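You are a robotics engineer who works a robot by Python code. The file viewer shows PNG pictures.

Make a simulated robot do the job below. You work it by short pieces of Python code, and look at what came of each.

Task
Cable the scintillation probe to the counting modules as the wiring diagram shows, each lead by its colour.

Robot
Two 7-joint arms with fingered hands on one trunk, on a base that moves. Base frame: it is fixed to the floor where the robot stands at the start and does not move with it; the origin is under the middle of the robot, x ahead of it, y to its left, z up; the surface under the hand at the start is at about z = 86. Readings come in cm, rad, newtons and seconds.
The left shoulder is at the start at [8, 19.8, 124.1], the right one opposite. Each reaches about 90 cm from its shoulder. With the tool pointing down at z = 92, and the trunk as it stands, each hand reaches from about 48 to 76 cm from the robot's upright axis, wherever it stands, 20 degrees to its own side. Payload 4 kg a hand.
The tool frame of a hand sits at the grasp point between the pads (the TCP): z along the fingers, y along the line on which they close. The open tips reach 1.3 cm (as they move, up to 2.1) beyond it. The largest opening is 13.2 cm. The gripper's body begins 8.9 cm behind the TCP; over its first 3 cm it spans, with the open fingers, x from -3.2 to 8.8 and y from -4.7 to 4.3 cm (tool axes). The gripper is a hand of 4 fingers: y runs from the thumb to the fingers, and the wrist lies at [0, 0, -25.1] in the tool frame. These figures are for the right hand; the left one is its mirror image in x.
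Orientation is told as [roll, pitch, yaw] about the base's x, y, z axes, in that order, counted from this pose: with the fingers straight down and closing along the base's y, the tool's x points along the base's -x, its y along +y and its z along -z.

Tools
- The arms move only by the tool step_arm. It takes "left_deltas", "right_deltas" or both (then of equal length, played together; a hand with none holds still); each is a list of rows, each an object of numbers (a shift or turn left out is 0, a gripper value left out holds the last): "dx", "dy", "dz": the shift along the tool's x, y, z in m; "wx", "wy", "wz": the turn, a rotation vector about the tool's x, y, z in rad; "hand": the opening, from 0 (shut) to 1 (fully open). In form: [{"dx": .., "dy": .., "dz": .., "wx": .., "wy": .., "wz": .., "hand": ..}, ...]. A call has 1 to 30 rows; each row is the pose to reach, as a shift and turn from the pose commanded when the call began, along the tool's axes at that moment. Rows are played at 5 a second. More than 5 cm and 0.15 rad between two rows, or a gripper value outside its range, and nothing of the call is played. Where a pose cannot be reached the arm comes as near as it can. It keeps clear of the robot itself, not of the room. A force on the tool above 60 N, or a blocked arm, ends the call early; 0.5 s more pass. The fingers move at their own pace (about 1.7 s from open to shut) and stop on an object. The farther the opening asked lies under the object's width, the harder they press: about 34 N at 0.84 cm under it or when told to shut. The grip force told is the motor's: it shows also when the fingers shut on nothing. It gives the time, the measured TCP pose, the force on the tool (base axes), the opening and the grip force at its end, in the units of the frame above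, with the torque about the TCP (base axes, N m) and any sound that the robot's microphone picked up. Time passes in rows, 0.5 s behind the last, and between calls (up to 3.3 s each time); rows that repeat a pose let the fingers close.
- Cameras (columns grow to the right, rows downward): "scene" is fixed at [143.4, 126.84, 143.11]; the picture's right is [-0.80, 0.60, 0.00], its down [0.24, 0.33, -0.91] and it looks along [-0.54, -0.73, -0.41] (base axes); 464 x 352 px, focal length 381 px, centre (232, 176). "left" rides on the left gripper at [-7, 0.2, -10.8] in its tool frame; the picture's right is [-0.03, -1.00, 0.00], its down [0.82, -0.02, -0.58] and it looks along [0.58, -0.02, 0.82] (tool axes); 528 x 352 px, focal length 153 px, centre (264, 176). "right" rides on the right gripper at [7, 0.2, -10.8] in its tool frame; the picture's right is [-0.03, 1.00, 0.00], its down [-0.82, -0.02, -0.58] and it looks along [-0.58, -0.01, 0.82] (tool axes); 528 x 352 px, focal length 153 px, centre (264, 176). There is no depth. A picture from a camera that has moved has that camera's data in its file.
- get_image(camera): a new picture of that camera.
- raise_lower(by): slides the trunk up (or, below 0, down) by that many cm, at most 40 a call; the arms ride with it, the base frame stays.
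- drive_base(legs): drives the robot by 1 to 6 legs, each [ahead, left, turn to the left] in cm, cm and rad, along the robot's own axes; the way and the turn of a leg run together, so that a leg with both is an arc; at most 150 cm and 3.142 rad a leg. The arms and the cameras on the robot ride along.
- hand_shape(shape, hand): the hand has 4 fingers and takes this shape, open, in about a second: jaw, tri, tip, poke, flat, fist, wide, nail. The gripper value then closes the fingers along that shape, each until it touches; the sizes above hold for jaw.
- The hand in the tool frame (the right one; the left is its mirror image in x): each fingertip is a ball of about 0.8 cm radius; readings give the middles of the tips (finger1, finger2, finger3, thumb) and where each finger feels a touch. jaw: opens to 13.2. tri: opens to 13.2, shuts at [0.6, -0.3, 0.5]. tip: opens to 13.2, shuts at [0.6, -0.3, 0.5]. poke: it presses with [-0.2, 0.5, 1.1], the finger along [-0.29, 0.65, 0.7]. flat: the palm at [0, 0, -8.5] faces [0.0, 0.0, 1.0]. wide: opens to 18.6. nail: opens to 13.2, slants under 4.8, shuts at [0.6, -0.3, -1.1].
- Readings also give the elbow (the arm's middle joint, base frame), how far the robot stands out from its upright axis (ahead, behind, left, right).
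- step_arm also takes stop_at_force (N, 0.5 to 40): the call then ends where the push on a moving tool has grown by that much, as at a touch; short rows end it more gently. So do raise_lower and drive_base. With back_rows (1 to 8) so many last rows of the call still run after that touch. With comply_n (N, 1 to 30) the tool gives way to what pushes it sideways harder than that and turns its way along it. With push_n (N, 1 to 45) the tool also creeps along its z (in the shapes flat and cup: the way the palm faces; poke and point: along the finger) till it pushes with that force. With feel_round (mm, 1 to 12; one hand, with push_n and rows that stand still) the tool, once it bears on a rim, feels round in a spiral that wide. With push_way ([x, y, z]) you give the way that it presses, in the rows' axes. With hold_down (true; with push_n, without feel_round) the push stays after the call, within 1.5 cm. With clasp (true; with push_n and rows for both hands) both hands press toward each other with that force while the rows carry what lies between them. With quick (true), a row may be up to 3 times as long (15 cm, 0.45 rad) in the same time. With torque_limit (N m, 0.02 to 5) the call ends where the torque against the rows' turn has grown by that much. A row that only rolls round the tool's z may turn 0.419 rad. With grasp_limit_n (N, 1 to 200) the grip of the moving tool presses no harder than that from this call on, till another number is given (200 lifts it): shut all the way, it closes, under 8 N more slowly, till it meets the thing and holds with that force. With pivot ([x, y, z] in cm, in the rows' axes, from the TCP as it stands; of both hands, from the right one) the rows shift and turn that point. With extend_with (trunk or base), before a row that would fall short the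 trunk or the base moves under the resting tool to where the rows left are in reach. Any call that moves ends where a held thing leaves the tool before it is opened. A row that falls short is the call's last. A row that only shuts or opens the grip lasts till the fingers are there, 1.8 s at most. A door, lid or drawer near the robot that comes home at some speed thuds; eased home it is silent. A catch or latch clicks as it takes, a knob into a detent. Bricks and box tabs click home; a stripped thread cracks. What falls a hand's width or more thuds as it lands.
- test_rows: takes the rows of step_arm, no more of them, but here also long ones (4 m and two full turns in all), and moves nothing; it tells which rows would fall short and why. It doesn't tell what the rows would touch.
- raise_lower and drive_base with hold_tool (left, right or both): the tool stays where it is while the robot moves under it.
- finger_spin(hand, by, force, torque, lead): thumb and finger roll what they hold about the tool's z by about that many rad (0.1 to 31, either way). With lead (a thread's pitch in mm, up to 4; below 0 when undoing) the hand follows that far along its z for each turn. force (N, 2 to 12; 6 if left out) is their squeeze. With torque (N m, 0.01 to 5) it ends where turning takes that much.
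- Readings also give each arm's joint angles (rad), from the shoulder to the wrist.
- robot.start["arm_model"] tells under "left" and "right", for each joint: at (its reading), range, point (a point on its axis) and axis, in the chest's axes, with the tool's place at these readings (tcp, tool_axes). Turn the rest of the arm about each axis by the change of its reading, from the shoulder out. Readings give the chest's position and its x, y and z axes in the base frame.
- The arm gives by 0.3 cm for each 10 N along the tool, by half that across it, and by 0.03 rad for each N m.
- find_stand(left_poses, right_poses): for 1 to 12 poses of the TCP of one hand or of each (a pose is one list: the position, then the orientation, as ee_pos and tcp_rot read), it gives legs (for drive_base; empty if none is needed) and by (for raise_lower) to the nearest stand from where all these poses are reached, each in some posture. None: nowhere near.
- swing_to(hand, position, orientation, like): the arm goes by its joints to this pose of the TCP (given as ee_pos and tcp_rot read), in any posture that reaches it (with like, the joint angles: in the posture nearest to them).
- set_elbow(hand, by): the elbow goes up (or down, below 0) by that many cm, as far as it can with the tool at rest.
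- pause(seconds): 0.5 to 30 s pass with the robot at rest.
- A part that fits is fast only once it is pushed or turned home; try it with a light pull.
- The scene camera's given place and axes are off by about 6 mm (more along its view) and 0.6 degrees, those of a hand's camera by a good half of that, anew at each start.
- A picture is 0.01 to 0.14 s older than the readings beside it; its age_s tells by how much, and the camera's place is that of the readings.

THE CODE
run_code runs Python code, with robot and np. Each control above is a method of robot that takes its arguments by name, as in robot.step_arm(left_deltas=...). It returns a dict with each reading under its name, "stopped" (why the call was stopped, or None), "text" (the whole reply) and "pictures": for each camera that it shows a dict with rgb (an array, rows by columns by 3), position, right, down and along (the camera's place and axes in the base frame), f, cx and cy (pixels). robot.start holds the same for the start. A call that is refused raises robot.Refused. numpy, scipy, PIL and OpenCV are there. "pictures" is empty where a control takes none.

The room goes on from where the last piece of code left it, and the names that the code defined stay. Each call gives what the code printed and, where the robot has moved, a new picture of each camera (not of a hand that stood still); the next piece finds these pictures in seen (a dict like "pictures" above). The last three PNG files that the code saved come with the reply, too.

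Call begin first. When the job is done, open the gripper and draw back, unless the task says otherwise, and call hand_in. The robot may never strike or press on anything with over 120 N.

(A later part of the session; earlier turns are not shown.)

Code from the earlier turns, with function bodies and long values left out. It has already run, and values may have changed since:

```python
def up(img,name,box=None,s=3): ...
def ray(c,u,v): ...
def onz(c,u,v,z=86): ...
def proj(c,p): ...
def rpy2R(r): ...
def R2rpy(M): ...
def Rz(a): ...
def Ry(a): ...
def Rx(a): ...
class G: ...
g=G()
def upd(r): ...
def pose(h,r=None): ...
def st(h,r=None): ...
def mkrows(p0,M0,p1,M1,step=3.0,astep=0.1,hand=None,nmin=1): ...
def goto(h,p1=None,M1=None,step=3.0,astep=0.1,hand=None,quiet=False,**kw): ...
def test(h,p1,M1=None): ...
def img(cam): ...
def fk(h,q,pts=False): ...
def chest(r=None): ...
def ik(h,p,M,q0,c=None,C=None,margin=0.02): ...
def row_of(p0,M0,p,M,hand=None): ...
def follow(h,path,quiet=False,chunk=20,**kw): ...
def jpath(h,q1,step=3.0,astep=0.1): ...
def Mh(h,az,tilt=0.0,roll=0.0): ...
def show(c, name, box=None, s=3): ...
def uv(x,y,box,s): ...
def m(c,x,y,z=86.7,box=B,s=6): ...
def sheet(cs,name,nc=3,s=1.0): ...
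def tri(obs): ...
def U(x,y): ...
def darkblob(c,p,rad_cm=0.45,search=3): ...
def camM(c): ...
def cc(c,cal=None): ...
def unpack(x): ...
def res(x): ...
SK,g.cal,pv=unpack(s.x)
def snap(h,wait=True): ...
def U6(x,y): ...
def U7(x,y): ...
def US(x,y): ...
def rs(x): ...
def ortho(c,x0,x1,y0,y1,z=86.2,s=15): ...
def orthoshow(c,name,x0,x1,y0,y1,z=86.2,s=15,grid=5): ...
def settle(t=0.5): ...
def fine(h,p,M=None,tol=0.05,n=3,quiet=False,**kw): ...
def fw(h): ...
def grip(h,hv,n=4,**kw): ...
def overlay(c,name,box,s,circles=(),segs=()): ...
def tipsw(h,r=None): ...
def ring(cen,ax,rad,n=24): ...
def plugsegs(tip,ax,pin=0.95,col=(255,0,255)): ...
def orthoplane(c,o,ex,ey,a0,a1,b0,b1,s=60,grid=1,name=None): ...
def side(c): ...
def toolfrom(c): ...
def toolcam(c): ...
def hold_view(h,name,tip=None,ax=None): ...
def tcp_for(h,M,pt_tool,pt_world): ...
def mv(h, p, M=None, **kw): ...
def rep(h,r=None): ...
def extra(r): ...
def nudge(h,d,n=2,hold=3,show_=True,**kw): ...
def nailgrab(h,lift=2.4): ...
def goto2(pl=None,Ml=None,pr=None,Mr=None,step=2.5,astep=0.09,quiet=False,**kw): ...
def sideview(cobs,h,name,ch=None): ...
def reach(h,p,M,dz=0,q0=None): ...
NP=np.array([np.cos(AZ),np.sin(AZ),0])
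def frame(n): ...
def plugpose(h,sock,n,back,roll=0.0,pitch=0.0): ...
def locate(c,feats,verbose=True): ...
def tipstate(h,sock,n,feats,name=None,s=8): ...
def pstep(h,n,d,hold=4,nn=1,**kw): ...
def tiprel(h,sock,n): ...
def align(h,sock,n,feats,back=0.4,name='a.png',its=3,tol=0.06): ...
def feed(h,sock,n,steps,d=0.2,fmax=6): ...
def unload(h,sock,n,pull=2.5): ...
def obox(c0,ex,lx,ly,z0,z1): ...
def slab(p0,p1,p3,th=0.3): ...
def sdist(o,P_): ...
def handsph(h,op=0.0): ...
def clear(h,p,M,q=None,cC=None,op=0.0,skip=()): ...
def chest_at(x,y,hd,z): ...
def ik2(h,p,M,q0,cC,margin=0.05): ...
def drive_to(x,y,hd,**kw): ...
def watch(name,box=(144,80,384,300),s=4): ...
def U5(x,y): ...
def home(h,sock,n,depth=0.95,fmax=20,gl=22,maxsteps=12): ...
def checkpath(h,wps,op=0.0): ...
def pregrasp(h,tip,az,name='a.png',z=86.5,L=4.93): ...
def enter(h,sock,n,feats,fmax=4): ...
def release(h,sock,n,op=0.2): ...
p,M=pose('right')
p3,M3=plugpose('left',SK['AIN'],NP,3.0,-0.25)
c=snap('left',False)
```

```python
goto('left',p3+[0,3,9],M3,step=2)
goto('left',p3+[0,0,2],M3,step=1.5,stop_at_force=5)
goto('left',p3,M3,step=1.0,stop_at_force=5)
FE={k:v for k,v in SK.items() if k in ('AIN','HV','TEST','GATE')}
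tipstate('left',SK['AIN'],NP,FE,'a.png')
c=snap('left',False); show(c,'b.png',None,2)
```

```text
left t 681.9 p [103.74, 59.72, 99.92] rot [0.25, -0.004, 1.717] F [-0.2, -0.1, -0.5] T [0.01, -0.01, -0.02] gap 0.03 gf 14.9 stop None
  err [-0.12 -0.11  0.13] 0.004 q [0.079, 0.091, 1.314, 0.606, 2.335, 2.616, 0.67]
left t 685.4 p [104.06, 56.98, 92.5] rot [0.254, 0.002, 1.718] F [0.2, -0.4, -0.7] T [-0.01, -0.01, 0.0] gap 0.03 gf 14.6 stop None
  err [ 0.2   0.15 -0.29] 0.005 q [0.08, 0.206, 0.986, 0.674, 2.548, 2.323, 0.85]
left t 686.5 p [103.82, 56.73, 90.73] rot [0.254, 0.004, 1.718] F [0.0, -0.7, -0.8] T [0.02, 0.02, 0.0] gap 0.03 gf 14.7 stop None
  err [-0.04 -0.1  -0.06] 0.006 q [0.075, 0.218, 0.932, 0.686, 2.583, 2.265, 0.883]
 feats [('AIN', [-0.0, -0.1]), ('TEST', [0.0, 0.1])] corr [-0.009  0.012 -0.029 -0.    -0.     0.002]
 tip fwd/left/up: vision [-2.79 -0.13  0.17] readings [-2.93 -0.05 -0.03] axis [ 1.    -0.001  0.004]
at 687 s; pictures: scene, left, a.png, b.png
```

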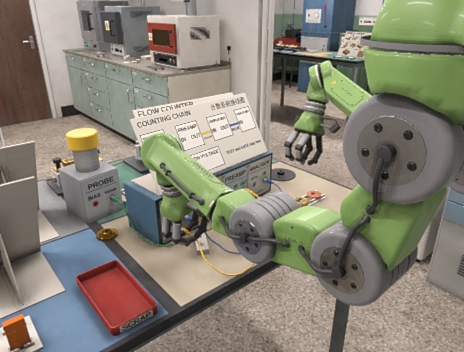

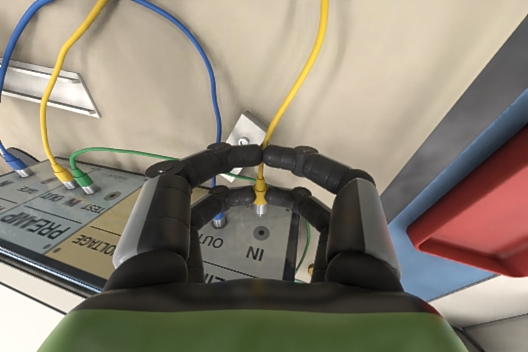

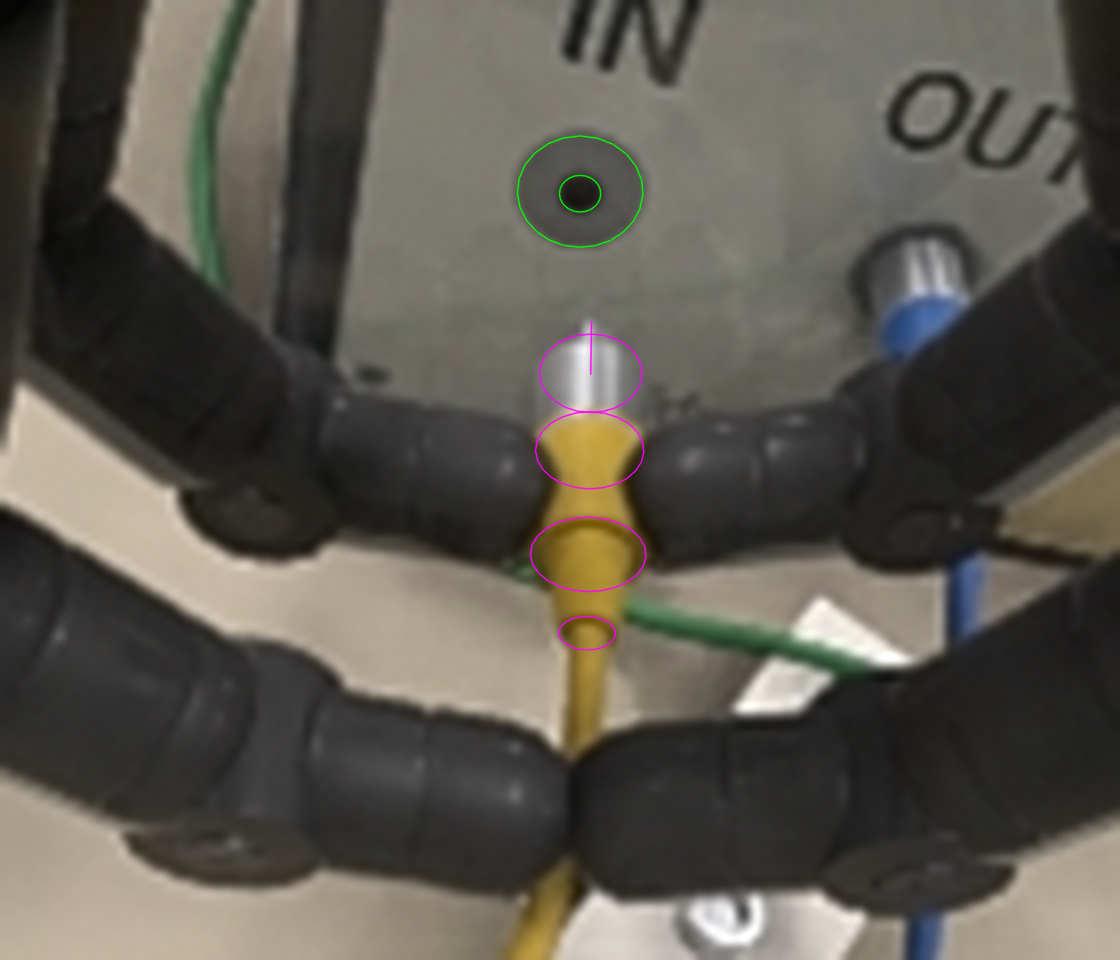

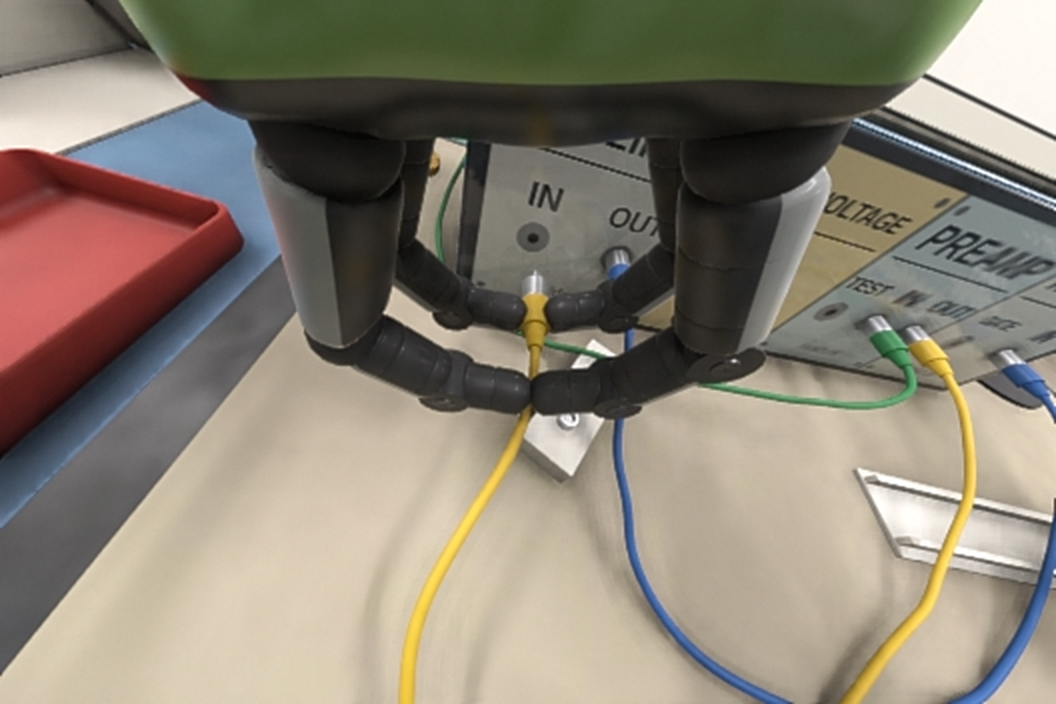

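```python
p1,M1=plugpose('left',SK['AIN'],NP,1.4,-0.25)
goto('left',p1,M1,step=0.6,stop_at_force=3)
d=enter('left',SK['AIN'],NP,FE); print(d)
```

```text
left t 688.0 p [103.94, 55.28, 90.93] rot [0.241, -0.003, 1.716] F [-0.2, 0.9, -0.6] T [0.0, 0.01, 0.02] gap 0.03 gf 15.0 stop None
  err [-0.15  0.03  0.14] 0.009 q [0.073, 0.302, 0.874, 0.637, 2.587, 2.241, 0.895]
 feats [('AIN', [0.1, 0.0]), ('TEST', [-0.1, 0.0])] corr [-0.036 -0.035  0.066  0.001  0.001  0.001]
 tip fwd/left/up: vision [-1.43 -0.11  0.24] readings [-1.45 -0.14  0.15] axis [ 1.     0.    -0.003]
 feats [('AIN', [0.0, -0.1]), ('TEST', [-0.0, 0.1])] corr [-0.04   0.184 -0.021 -0.002 -0.     0.002]
 tip fwd/left/up: vision [-0.38  0.05  0.01] readings [-0.46  0.04 -0.09] axis [ 1.    -0.    -0.001]
0 tip [-0.24  0.1  -0.14] F [0.  0.3 0. ] gf 15.2 []
1 tip [ 0.11  0.03 -0.12] F [-0.2  0.4 -0.5] gf 15.2 []
2 tip [ 0.16 -0.01  0.07] F [-1.8  1.  -0.4] gf 14.6 []
3 tip [ 0.37  0.09 -0.09] F [-4.4  1.1 -0.3] gf 14.9 []
 feats [('TEST', [0.0, 0.0])] corr [-0.01  -0.019 -0.011  0.    -0.001  0.001]
 tip fwd/left/up: vision [ 0.37 -0.03 -0.04] readings [ 0.37  0.09 -0.09] axis [ 1.    -0.006 -0.005]
depth 0.45 0.37
0.4124874230698038
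at 695 s; pictures: scene, left, a.png, b.png
```

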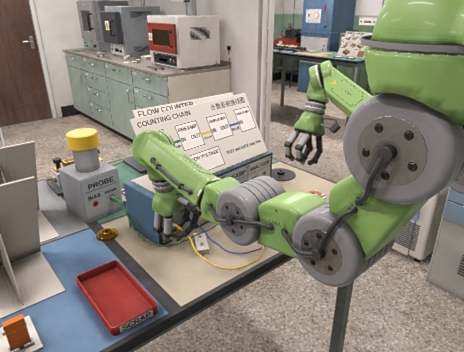

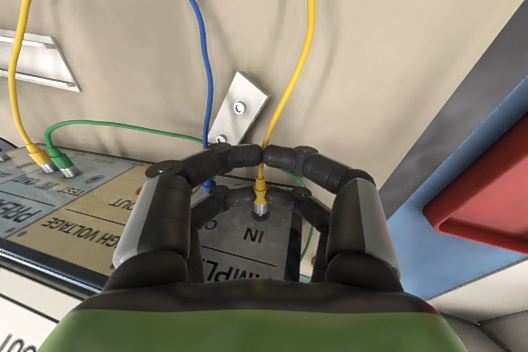

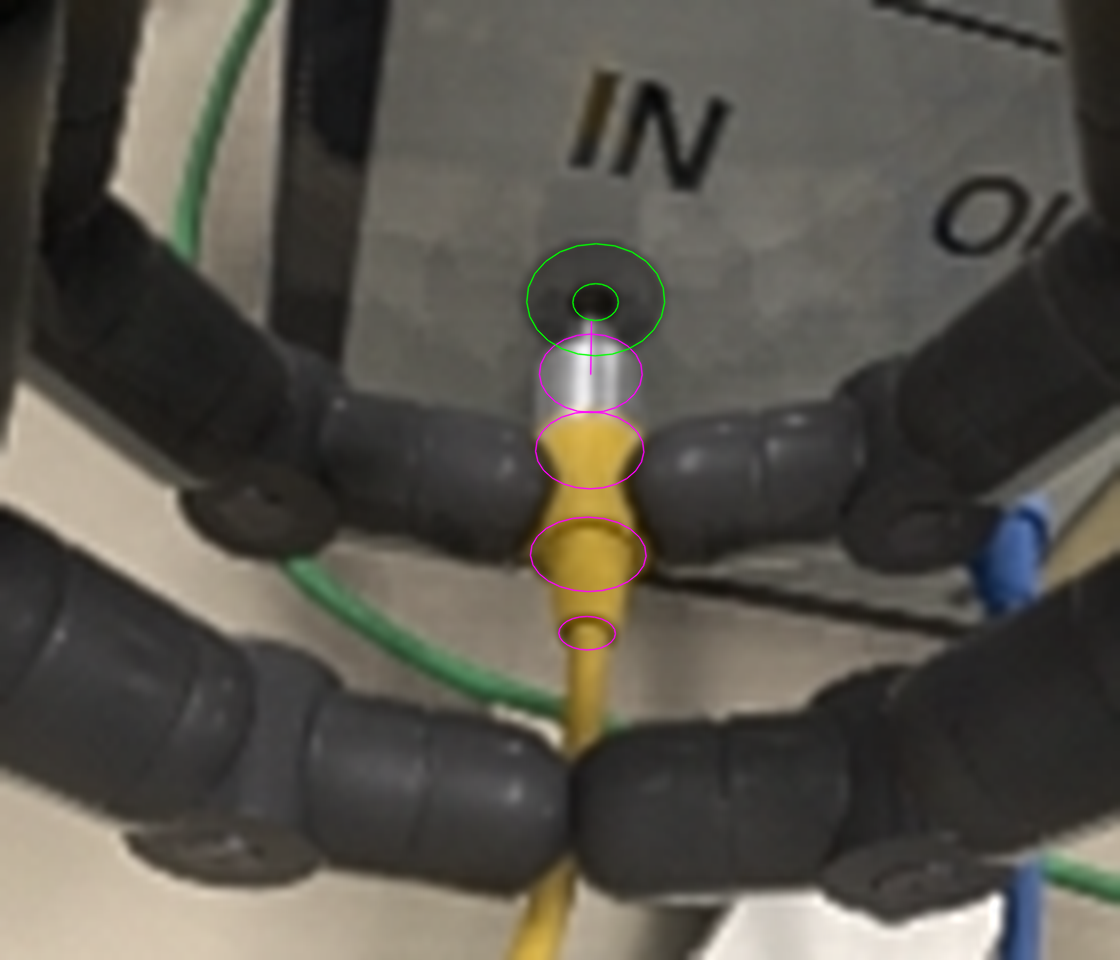

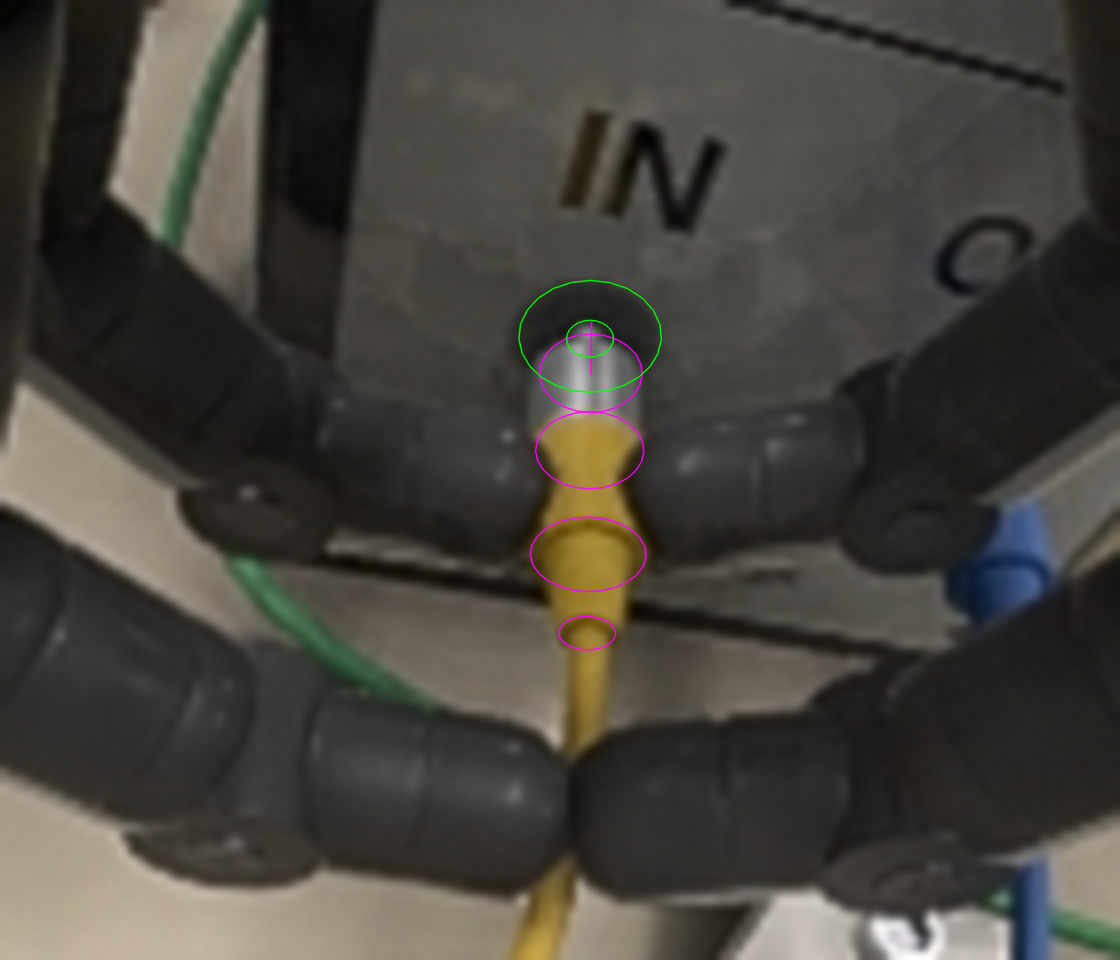

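```python
s=home('left',SK['AIN'],NP,depth=0.95,fmax=20,gl=22); print('snapped',s)
tipstate('left',SK['AIN'],NP,FE,'b.png')
```

```text
grip 22.0 []
0 tip [ 0.4  -0.01 -0.14] F [-5.7  1.   0.1] gf 22.1 []
1 tip [ 0.43  0.1  -0.14] F [-7.4  1.   0.1] gf 22.0 []
2 tip [ 0.54  0.01 -0.05] F [-8.9  0.7 -0. ] gf 21.8 []
3 tip [ 0.72 -0.05 -0.1 ] F [-11.7   1.   -0.5] gf 22.1 []
4 tip [ 0.98 -0.11 -0.02] F [-8.5  0.9  0. ] gf 22.2 ['heard: snap']
5 tip [ 1.27 -0.01 -0.07] F [-10.9   1.   -1.2] gf 22.2 []
6 tip [ 1.28  0.   -0.08] F [-14.1   1.3  -0.3] gf 21.8 []
snapped True
 feats [('HV', [-0.1, -0.1]), ('TEST', [0.1, 0.1])] corr [ 0.006  0.013 -0.038 -0.    -0.002  0.   ]
 tip fwd/left/up: vision [ 1.09  0.06 -0.05] readings [ 1.28  0.   -0.08] axis [ 1.    -0.006 -0.008]
at 704 s; pictures: scene, left, b.png
```

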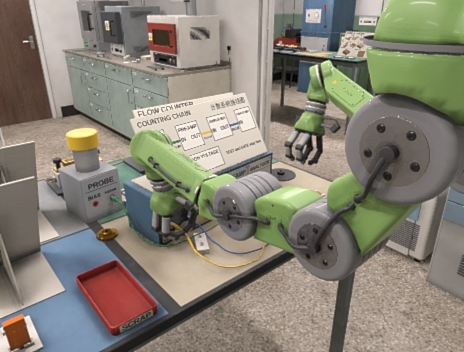

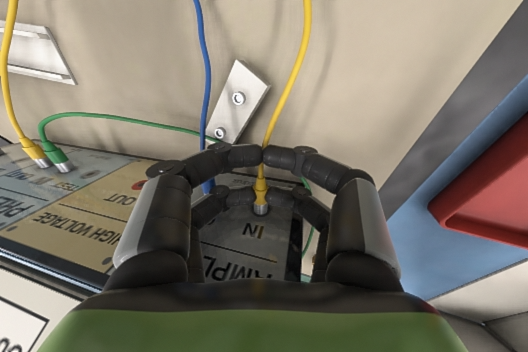

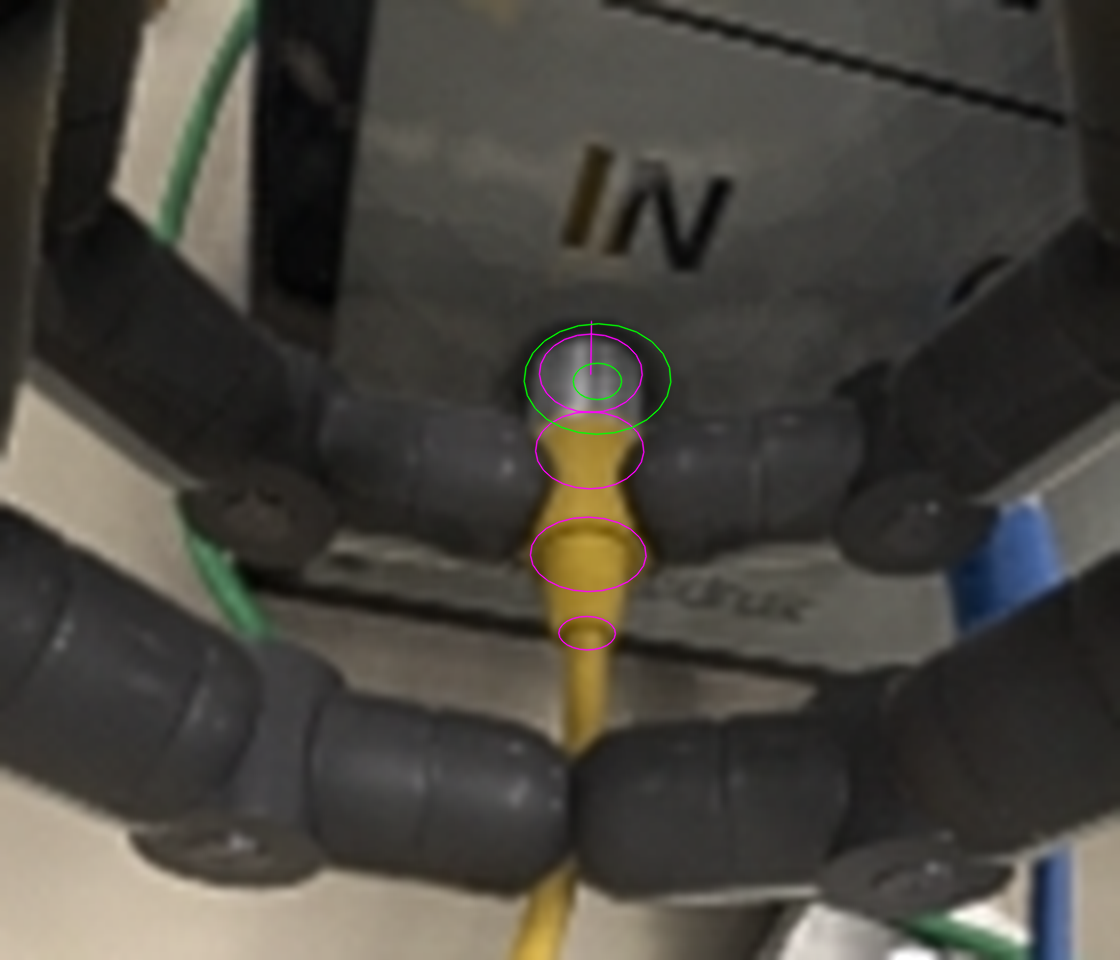

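```python
release('left',SK['AIN'],NP)
p,M=pose('left')
goto('left',p-M[:,2]*4+[0,3,0],M,step=1.5,stop_at_force=5)
c=snap('left'); show(c,'a.png',None,2)
```

```text
unload [ 1.28  0.   -0.08] [-14.1   1.2  -0.6] []
 unload [ 1.27  0.   -0.07] [-7.2  1.4 -0.6] []
 unload [ 1.26  0.02 -0.05] [-2.4  0.2 -1.5] []
 unload [ 1.04  0.14 -0.14] [ 2.3 -1.5 -1.3] []
 rest [ 1.04  0.14 -0.14] [ 2.3 -1.1 -1.5] []
left t 710.4 [104.66, 52.96, 90.69] [0.241, -0.004, 1.709] F [-0.19, -0.55, -0.33] T [0.01, 0.01, -0.04] gap 2.7 gf 0.0 
   tips [[-1.85, 2.12, -1.07], [1.76, 2.05, -1.09], [1.78, -2.08, -1.09], [-1.77, -2.15, -1.1]] None []
[]
left t 714.6 p [106.21, 56.69, 97.47] rot [0.241, -0.002, 1.709] F [0.1, 0.8, 0.8] T [0.0, -0.05, 0.03] gap 2.7 gf 0.1 stop None
  err [0.03 0.11 0.07] 0.002 q [0.117, 0.262, 1.087, 0.586, 2.431, 2.478, 0.712]
at 715 s; pictures: scene, left, a.png
```

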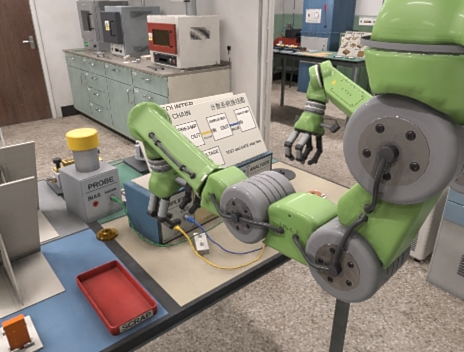

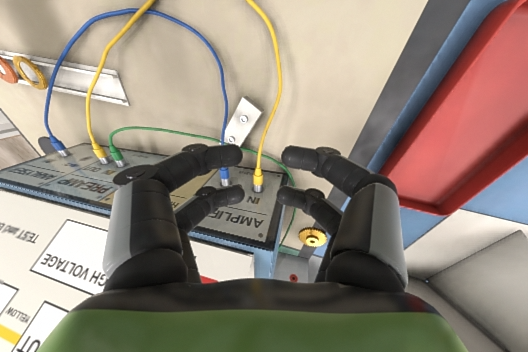

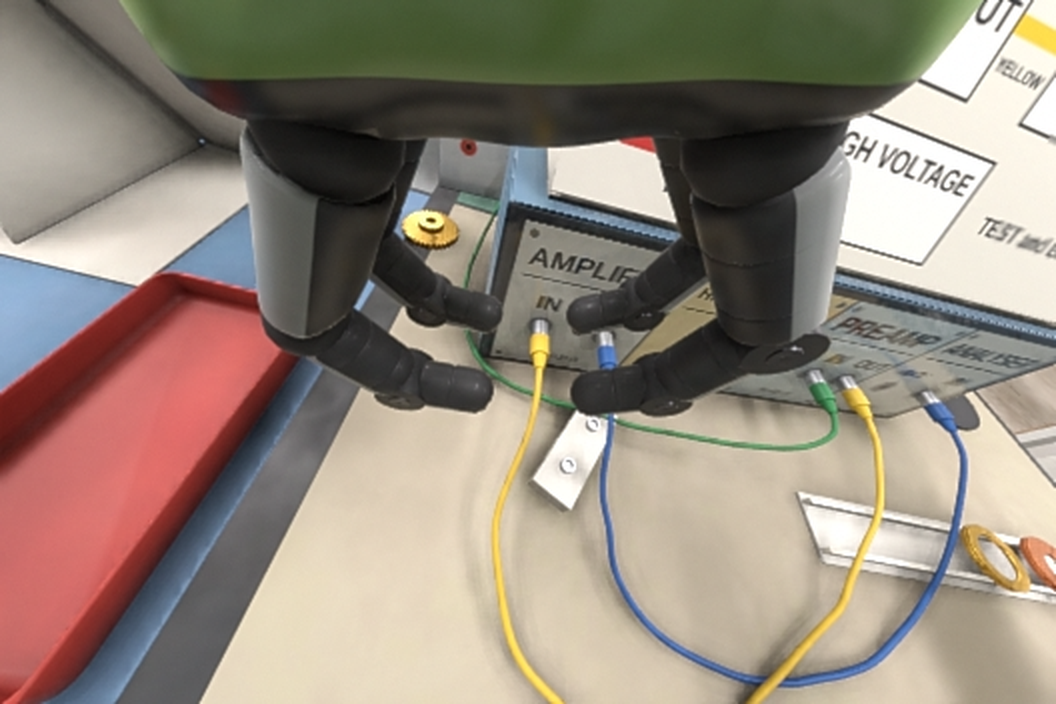

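```python
x0,y0,h0=g.last['robot x, y, heading']; print(x0,y0,h0,g.last['chest position'])
cz=g.last['chest position'][2]
goto2([106.5,63,106],Mh('left',-1.571,0.3),[66,62,106],Mh('right',-1.571,0.3))
goto2([x0+20,y0-51,cz-10],Mh('left',-1.571,0.7),[x0-20,y0-51,cz-10],Mh('right',-1.571,0.7))
r=upd(robot.raise_lower(by=141-g.last['chest position'][2])); print(r['text'])
```

```text
86.39 116.82 -1.57 [86.19, 116.12, 130.99]
left [106.52, 62.87, 105.84] [0.004, 0.303, 1.574] err [ 0.  -0.1 -0.2] F [0.5, 0.2, 0.7] gf 0.0 q [0.01, -0.29, 1.621, 0.939, 2.107, 2.576, 0.518]
right [65.99, 61.88, 106.21] [0.005, -0.299, -1.569] err [-0.  -0.1  0.2] F [0.6, 0.3, 0.5] gf 0.1 q [0.021, -0.236, 1.6, 0.901, 2.108, 2.576, 0.513]
[]
left [106.19, 65.86, 120.98] [-0.005, 0.701, 1.569] err [-0.2  0.  -0. ] F [-0.2, 0.3, 0.2] gf 0.1 q [0.002, -0.325, 1.681, 1.407, 1.841, 2.866, 0.267]
right [66.37, 65.82, 120.69] [-0.006, -0.703, -1.566] err [-0.   0.  -0.3] F [0.8, 0.6, -0.2] gf 0.1 q [0.007, -0.344, 1.677, 1.424, 1.871, 2.834, 0.293]
[]
time: 721.4
left_ee_pos: [106.2, 65.77, 132.62]
left_tcp_rot: [-0.003, 0.698, 1.571]
left_contact_force: [-0.9, 0.7, 0.1]
left_wrist_torque: [-0.02, 0.03, -0.05]
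left_finger_gap: 2.7
left_grasp_force: 0.1
left_shape: nail
left_fingertips: [[-1.85, 2.12, -1.07], [1.76, 2.05, -1.09], [1.78, -2.08, -1.09], [-1.77, -2.15, -1.1]]
left_joint angles: [0.002, -0.332, 1.681, 1.407, 1.862, 2.845, 0.286]
left_elbow: [106.07, 97.0, 124.94]
right_ee_pos: [66.35, 65.98, 132.35]
right_tcp_rot: [-0.006, -0.703, -1.568]
right_contact_force: [0.6, -0.5, 0.7]
right_wrist_torque: [0.02, 0.0, 0.01]
right_finger_gap: 2.7
right_grasp_force: 0.0
right_shape: nail
right_fingertips: [[1.8, 2.12, -1.18], [-1.87, 2.11, -1.1], [-1.82, -2.13, -1.11], [1.82, -2.14, -0.99]]
right_joint angles: [0.009, -0.347, 1.667, 1.438, 1.874, 2.833, 0.295]
right_elbow: [66.53, 97.12, 124.58]
trunk travel left (down, up): [-82.2, 1.8]
robot x, y, heading: [86.39, 116.82, -1.57]
stands out: [52.9, 27.5, 27.5, 27.5]
chest position: [86.17, 116.45, 141.16]
chest axes: [[0.0026, -1.0, -0.0017], [1.0, 0.0026, 0.0], [0.0, -0.0017, 1.0]]
at 721 s; pictures: scene, right, left
```

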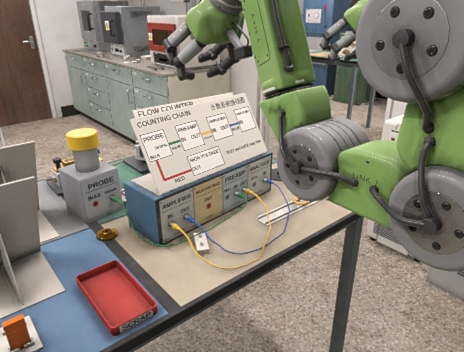

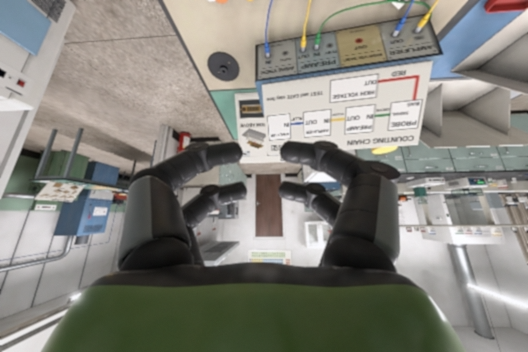

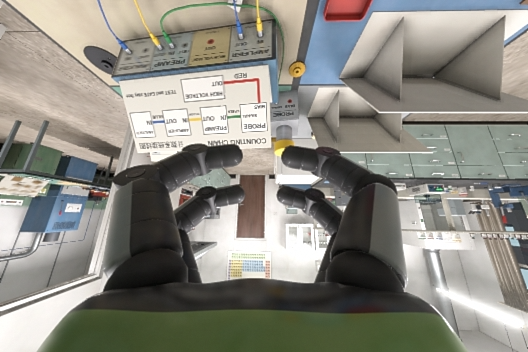

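```python
drive_to(-3,117,-1.571)
drive_to(-3,10,-1.571)
cl=snap('left'); cr=snap('right'); show(cl,'a.png',None,2); show(cr,'b.png',None,2)
```

```text
base [-4.02, 116.87, -1.572] chest [-3.64, 116.85, 141.18] []
base [-3.37, 11.25, -1.579] chest [-3.28, 10.88, 141.12] []
at 735 s; pictures: scene, right, left, a.png, b.png
```

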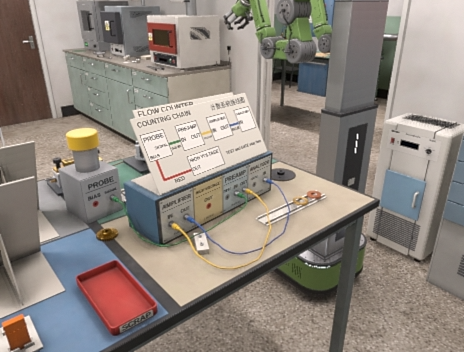

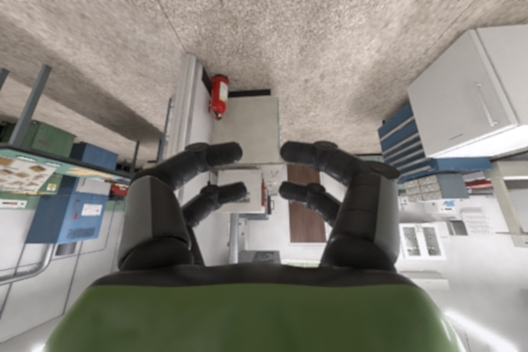

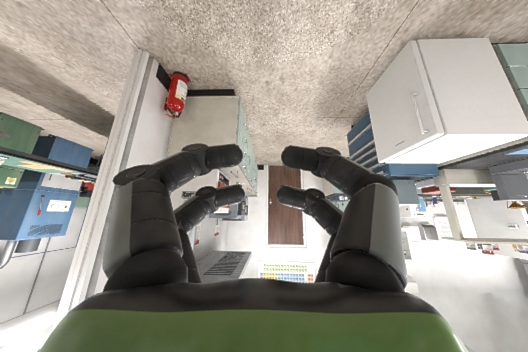

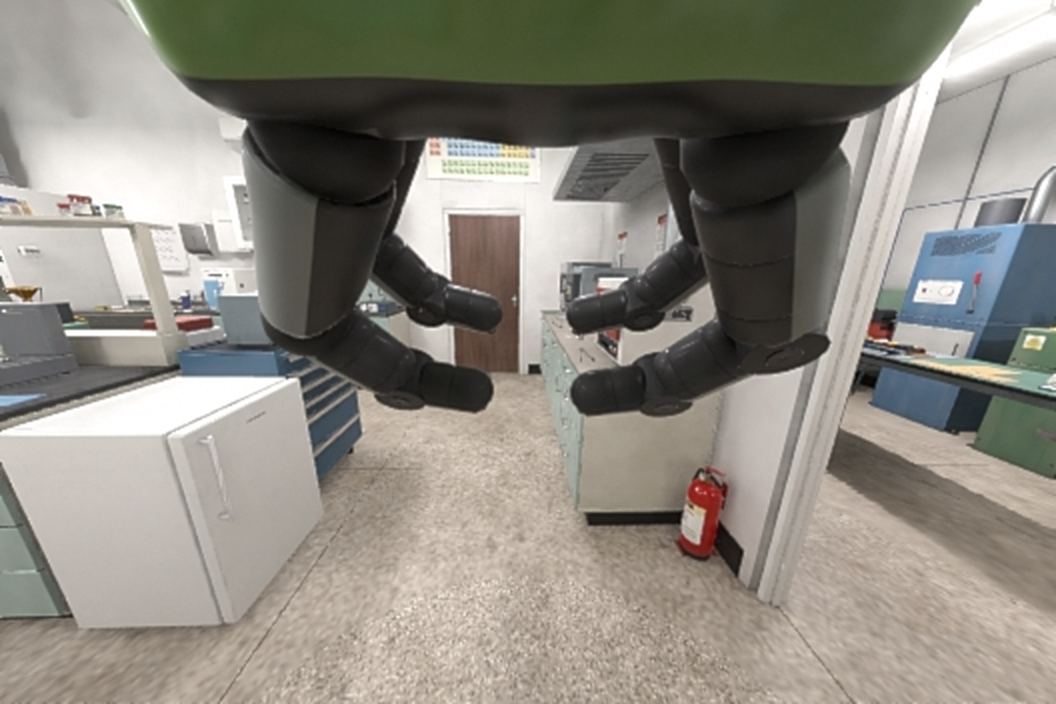

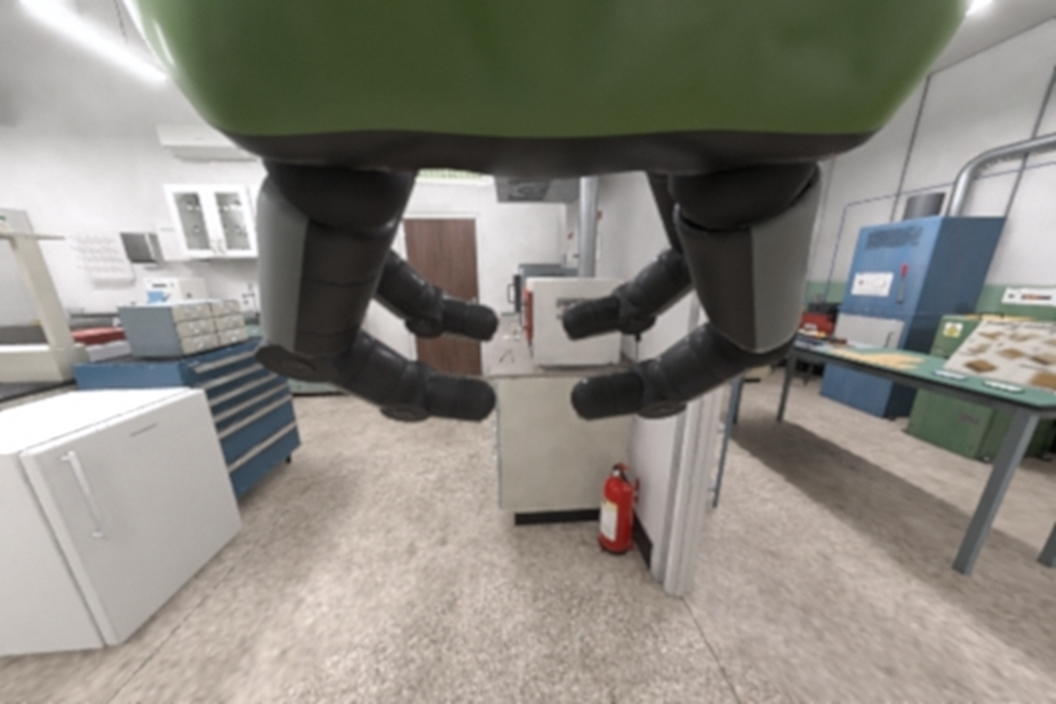

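```python
def upx(c,X,Y,s=2): return (528-X/s,352-Y/s)
for nm,X,Y in [('fridge',75,628),('fridge2',228,626),('fridge3',322,515),('wall',775,605),('cab',588,525),('ext',700,558)]:
    print(nm,onz(cl,*upx(cl,X,Y),z=0).round(0))
a=orthoshow(cl,'a.png',-120,260,-260,0,z=0,s=3,grid=20)
```

```text
fridge [ 191. -115.    0.]
fridge2 [ 133. -117.    0.]
fridge3 [ 133. -174.    0.]
wall [ -92. -128.    0.]
cab [ -19. -170.    0.]
ext [ -71. -150.    0.]
at 735 s; pictures: a.png
```

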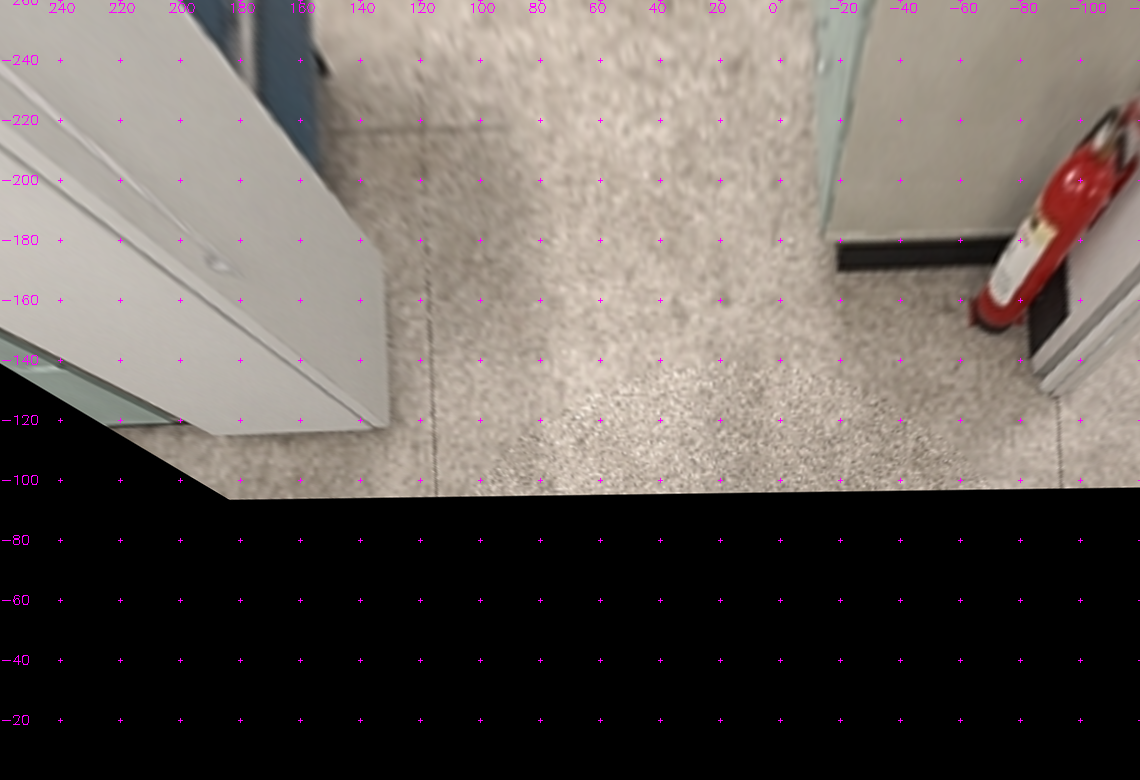

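```python
drive_to(-3,-30,-1.571)
drive_to(-3,-72,-1.571)
drive_to(-3,-72,0.0)
cl=snap('left'); cr=snap('right'); show(cl,'a.png',None,2); show(cr,'b.png',None,2)
```

```text
base [-2.98, -30.32, -1.578] chest [-2.7, -30.9, 141.14] []
base [-2.44, -71.88, -1.563] chest [-2.44, -72.44, 141.17] []
base [-3.07, -72.17, -0.026] chest [-2.66, -71.91, 141.08] []
at 747 s; pictures: scene, right, left, a.png, b.png
```

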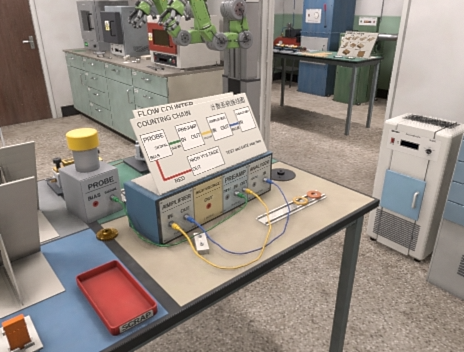

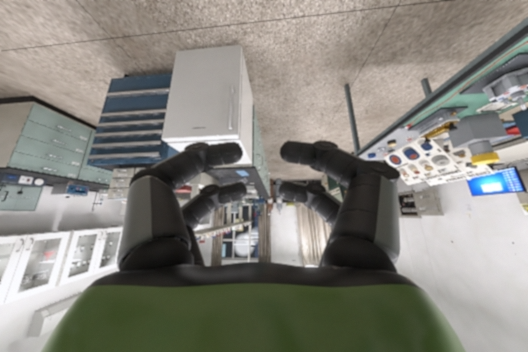

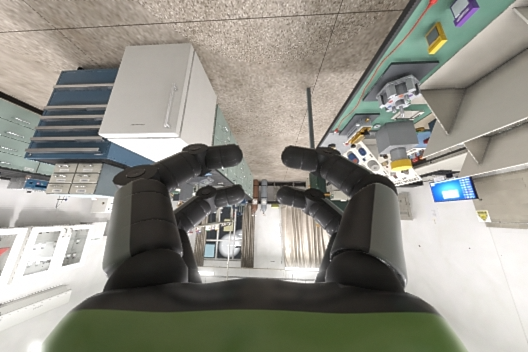

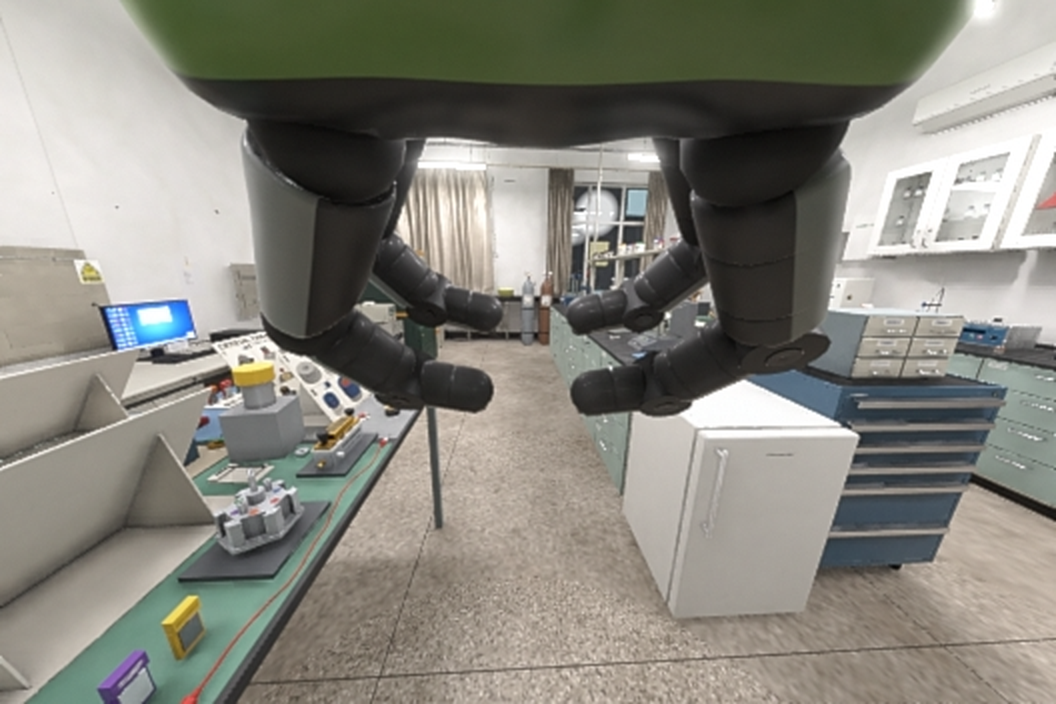

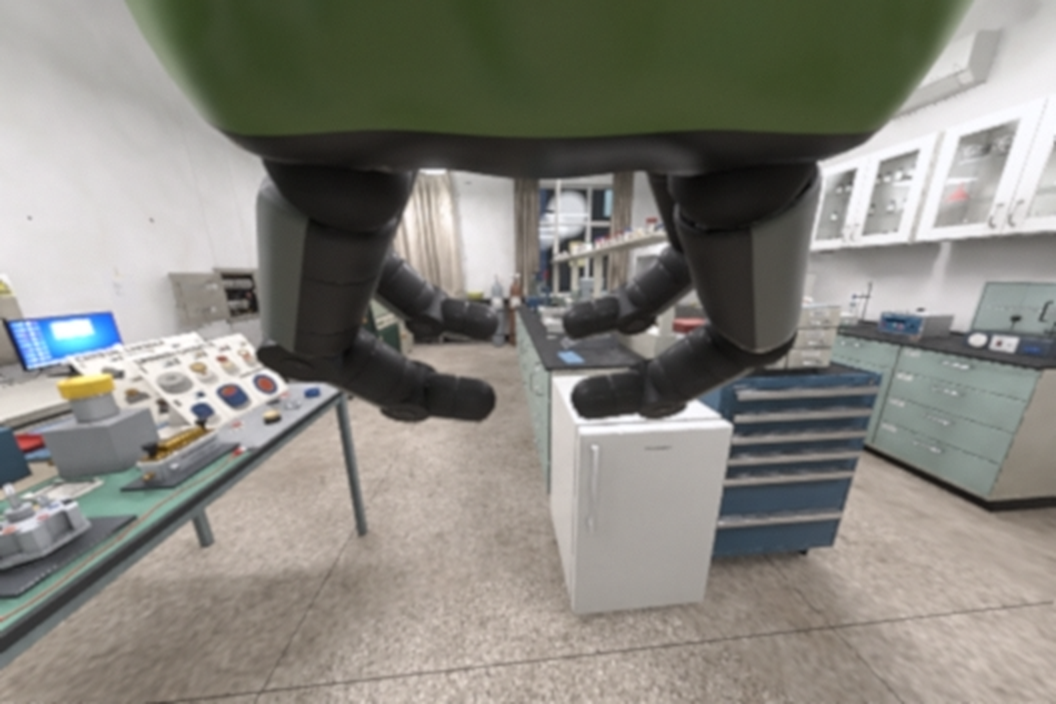

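```python
drive_to(88,-72,0.0)
drive_to(88,-72,1.571)
x0,y0,h0=g.last['robot x, y, heading']
goto2([x0-24,y0+48,114],Mh('left',1.571,0.0),[x0+24,y0+48,114],Mh('right',1.571,0.0))
cl=snap('left'); cr=snap('right'); show(cl,'a.png',None,2); show(cr,'b.png',None,2)
```

```text
base [89.47, -71.03, -0.008] chest [90.12, -71.07, 141.01] []
base [88.4, -71.9, 1.58] chest [88.29, -71.6, 141.07] []
left [67.61, -21.09, 132.37] [-0.005, 0.698, -1.564] err [ 3.2  2.8 18.4] F [-0.6, 0.2, 0.6] gf 0.1 q [0.007, -0.328, 1.656, 1.428, 1.869, 2.84, 0.288]
right [107.92, -20.98, 130.94] [-0.004, -0.671, 1.583] err [-4.5  2.9 16.9] F [0.9, -0.2, 0.4] gf 0.0 q [0.016, -0.363, 1.66, 1.429, 1.874, 2.838, 0.288]
['left hand out of reach, approached as far as the arm can: row 1 (row 1: joint 3, 6 at its end (1 is at the shoulder); short by 2.0 cm and 0.087 rad)', 'right hand out of reach, approached as far as the arm can: row 1 (row 1: joint 3, 6 at its end (1 is at the shoulder); short by 1.0 cm and 0.052 rad)']
at 759 s; pictures: scene, right, left, a.png, b.png
```

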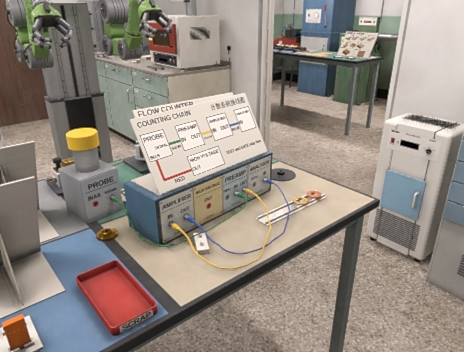

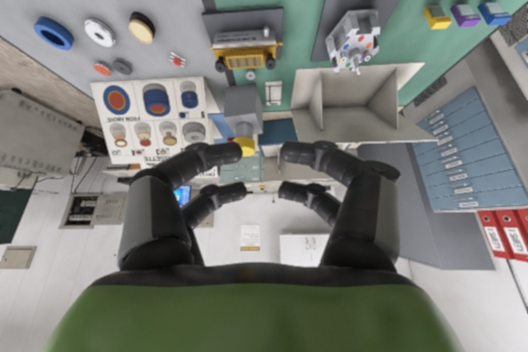

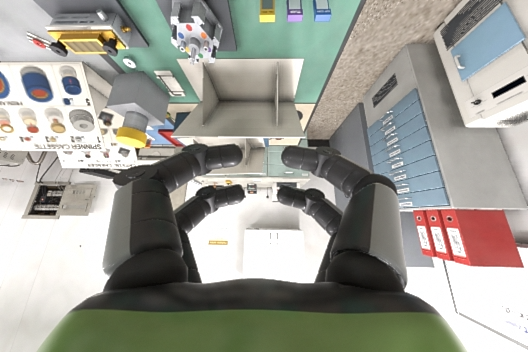

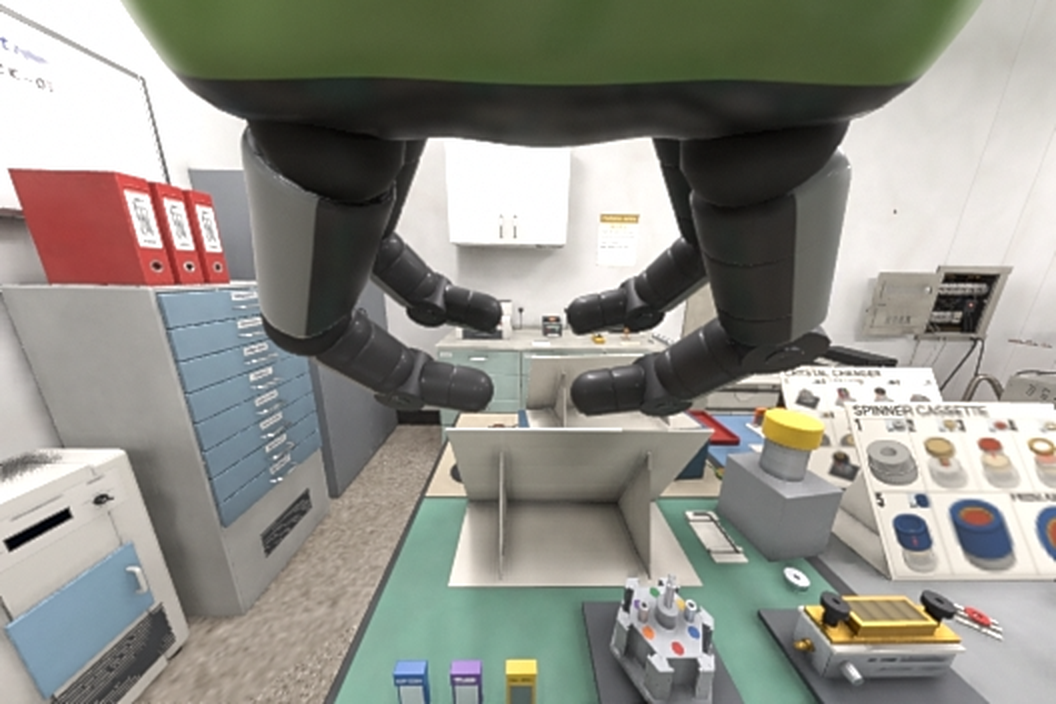

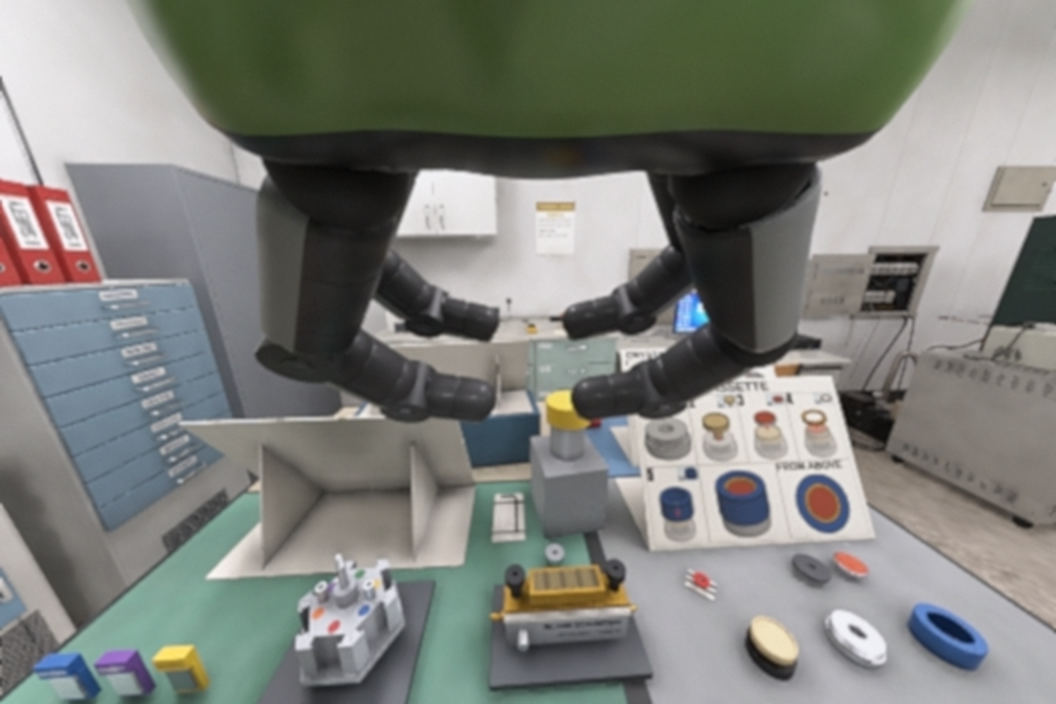

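```python
goto2([x0-22,y0+51,120],Mh('left',1.571,0.6),[x0+22,y0+51,120],Mh('right',1.571,0.6))
goto2([x0-24,y0+48,108],Mh('left',1.571,0.0),[x0+24,y0+48,108],Mh('right',1.571,0.0))
cl=snap('left'); cr=snap('right'); show(cl,'a.png',None,2); show(cr,'b.png',None,2)
```

```text
left [66.47, -20.95, 119.92] [0.001, 0.588, -1.571] err [ 0.1 -0.  -0.1] F [0.3, 0.2, -0.6] gf 0.0 q [0.056, -0.41, 1.276, 1.66, 2.189, 2.51, 0.539]
right [110.46, -20.93, 119.9] [0.0, -0.594, 1.565] err [ 0.1 -0.  -0.1] F [0.1, 0.2, -1.2] gf 0.1 q [0.101, -0.412, 1.264, 1.686, 2.183, 2.534, 0.508]
[]
left [64.37, -23.7, 108.08] [-0.001, 0.004, -1.572] err [-0.   0.2  0.1] F [0.1, 0.1, 0.0] gf 0.1 q [0.089, -0.337, 1.506, 0.883, 1.902, 2.8, 0.232]
right [112.41, -23.83, 108.01] [0.005, 0.001, 1.571] err [0.  0.1 0. ] F [0.8, -0.2, 0.4] gf 0.0 q [0.129, -0.356, 1.522, 0.883, 1.888, 2.819, 0.197]
[]
at 764 s; pictures: scene, right, left, a.png, b.png
```

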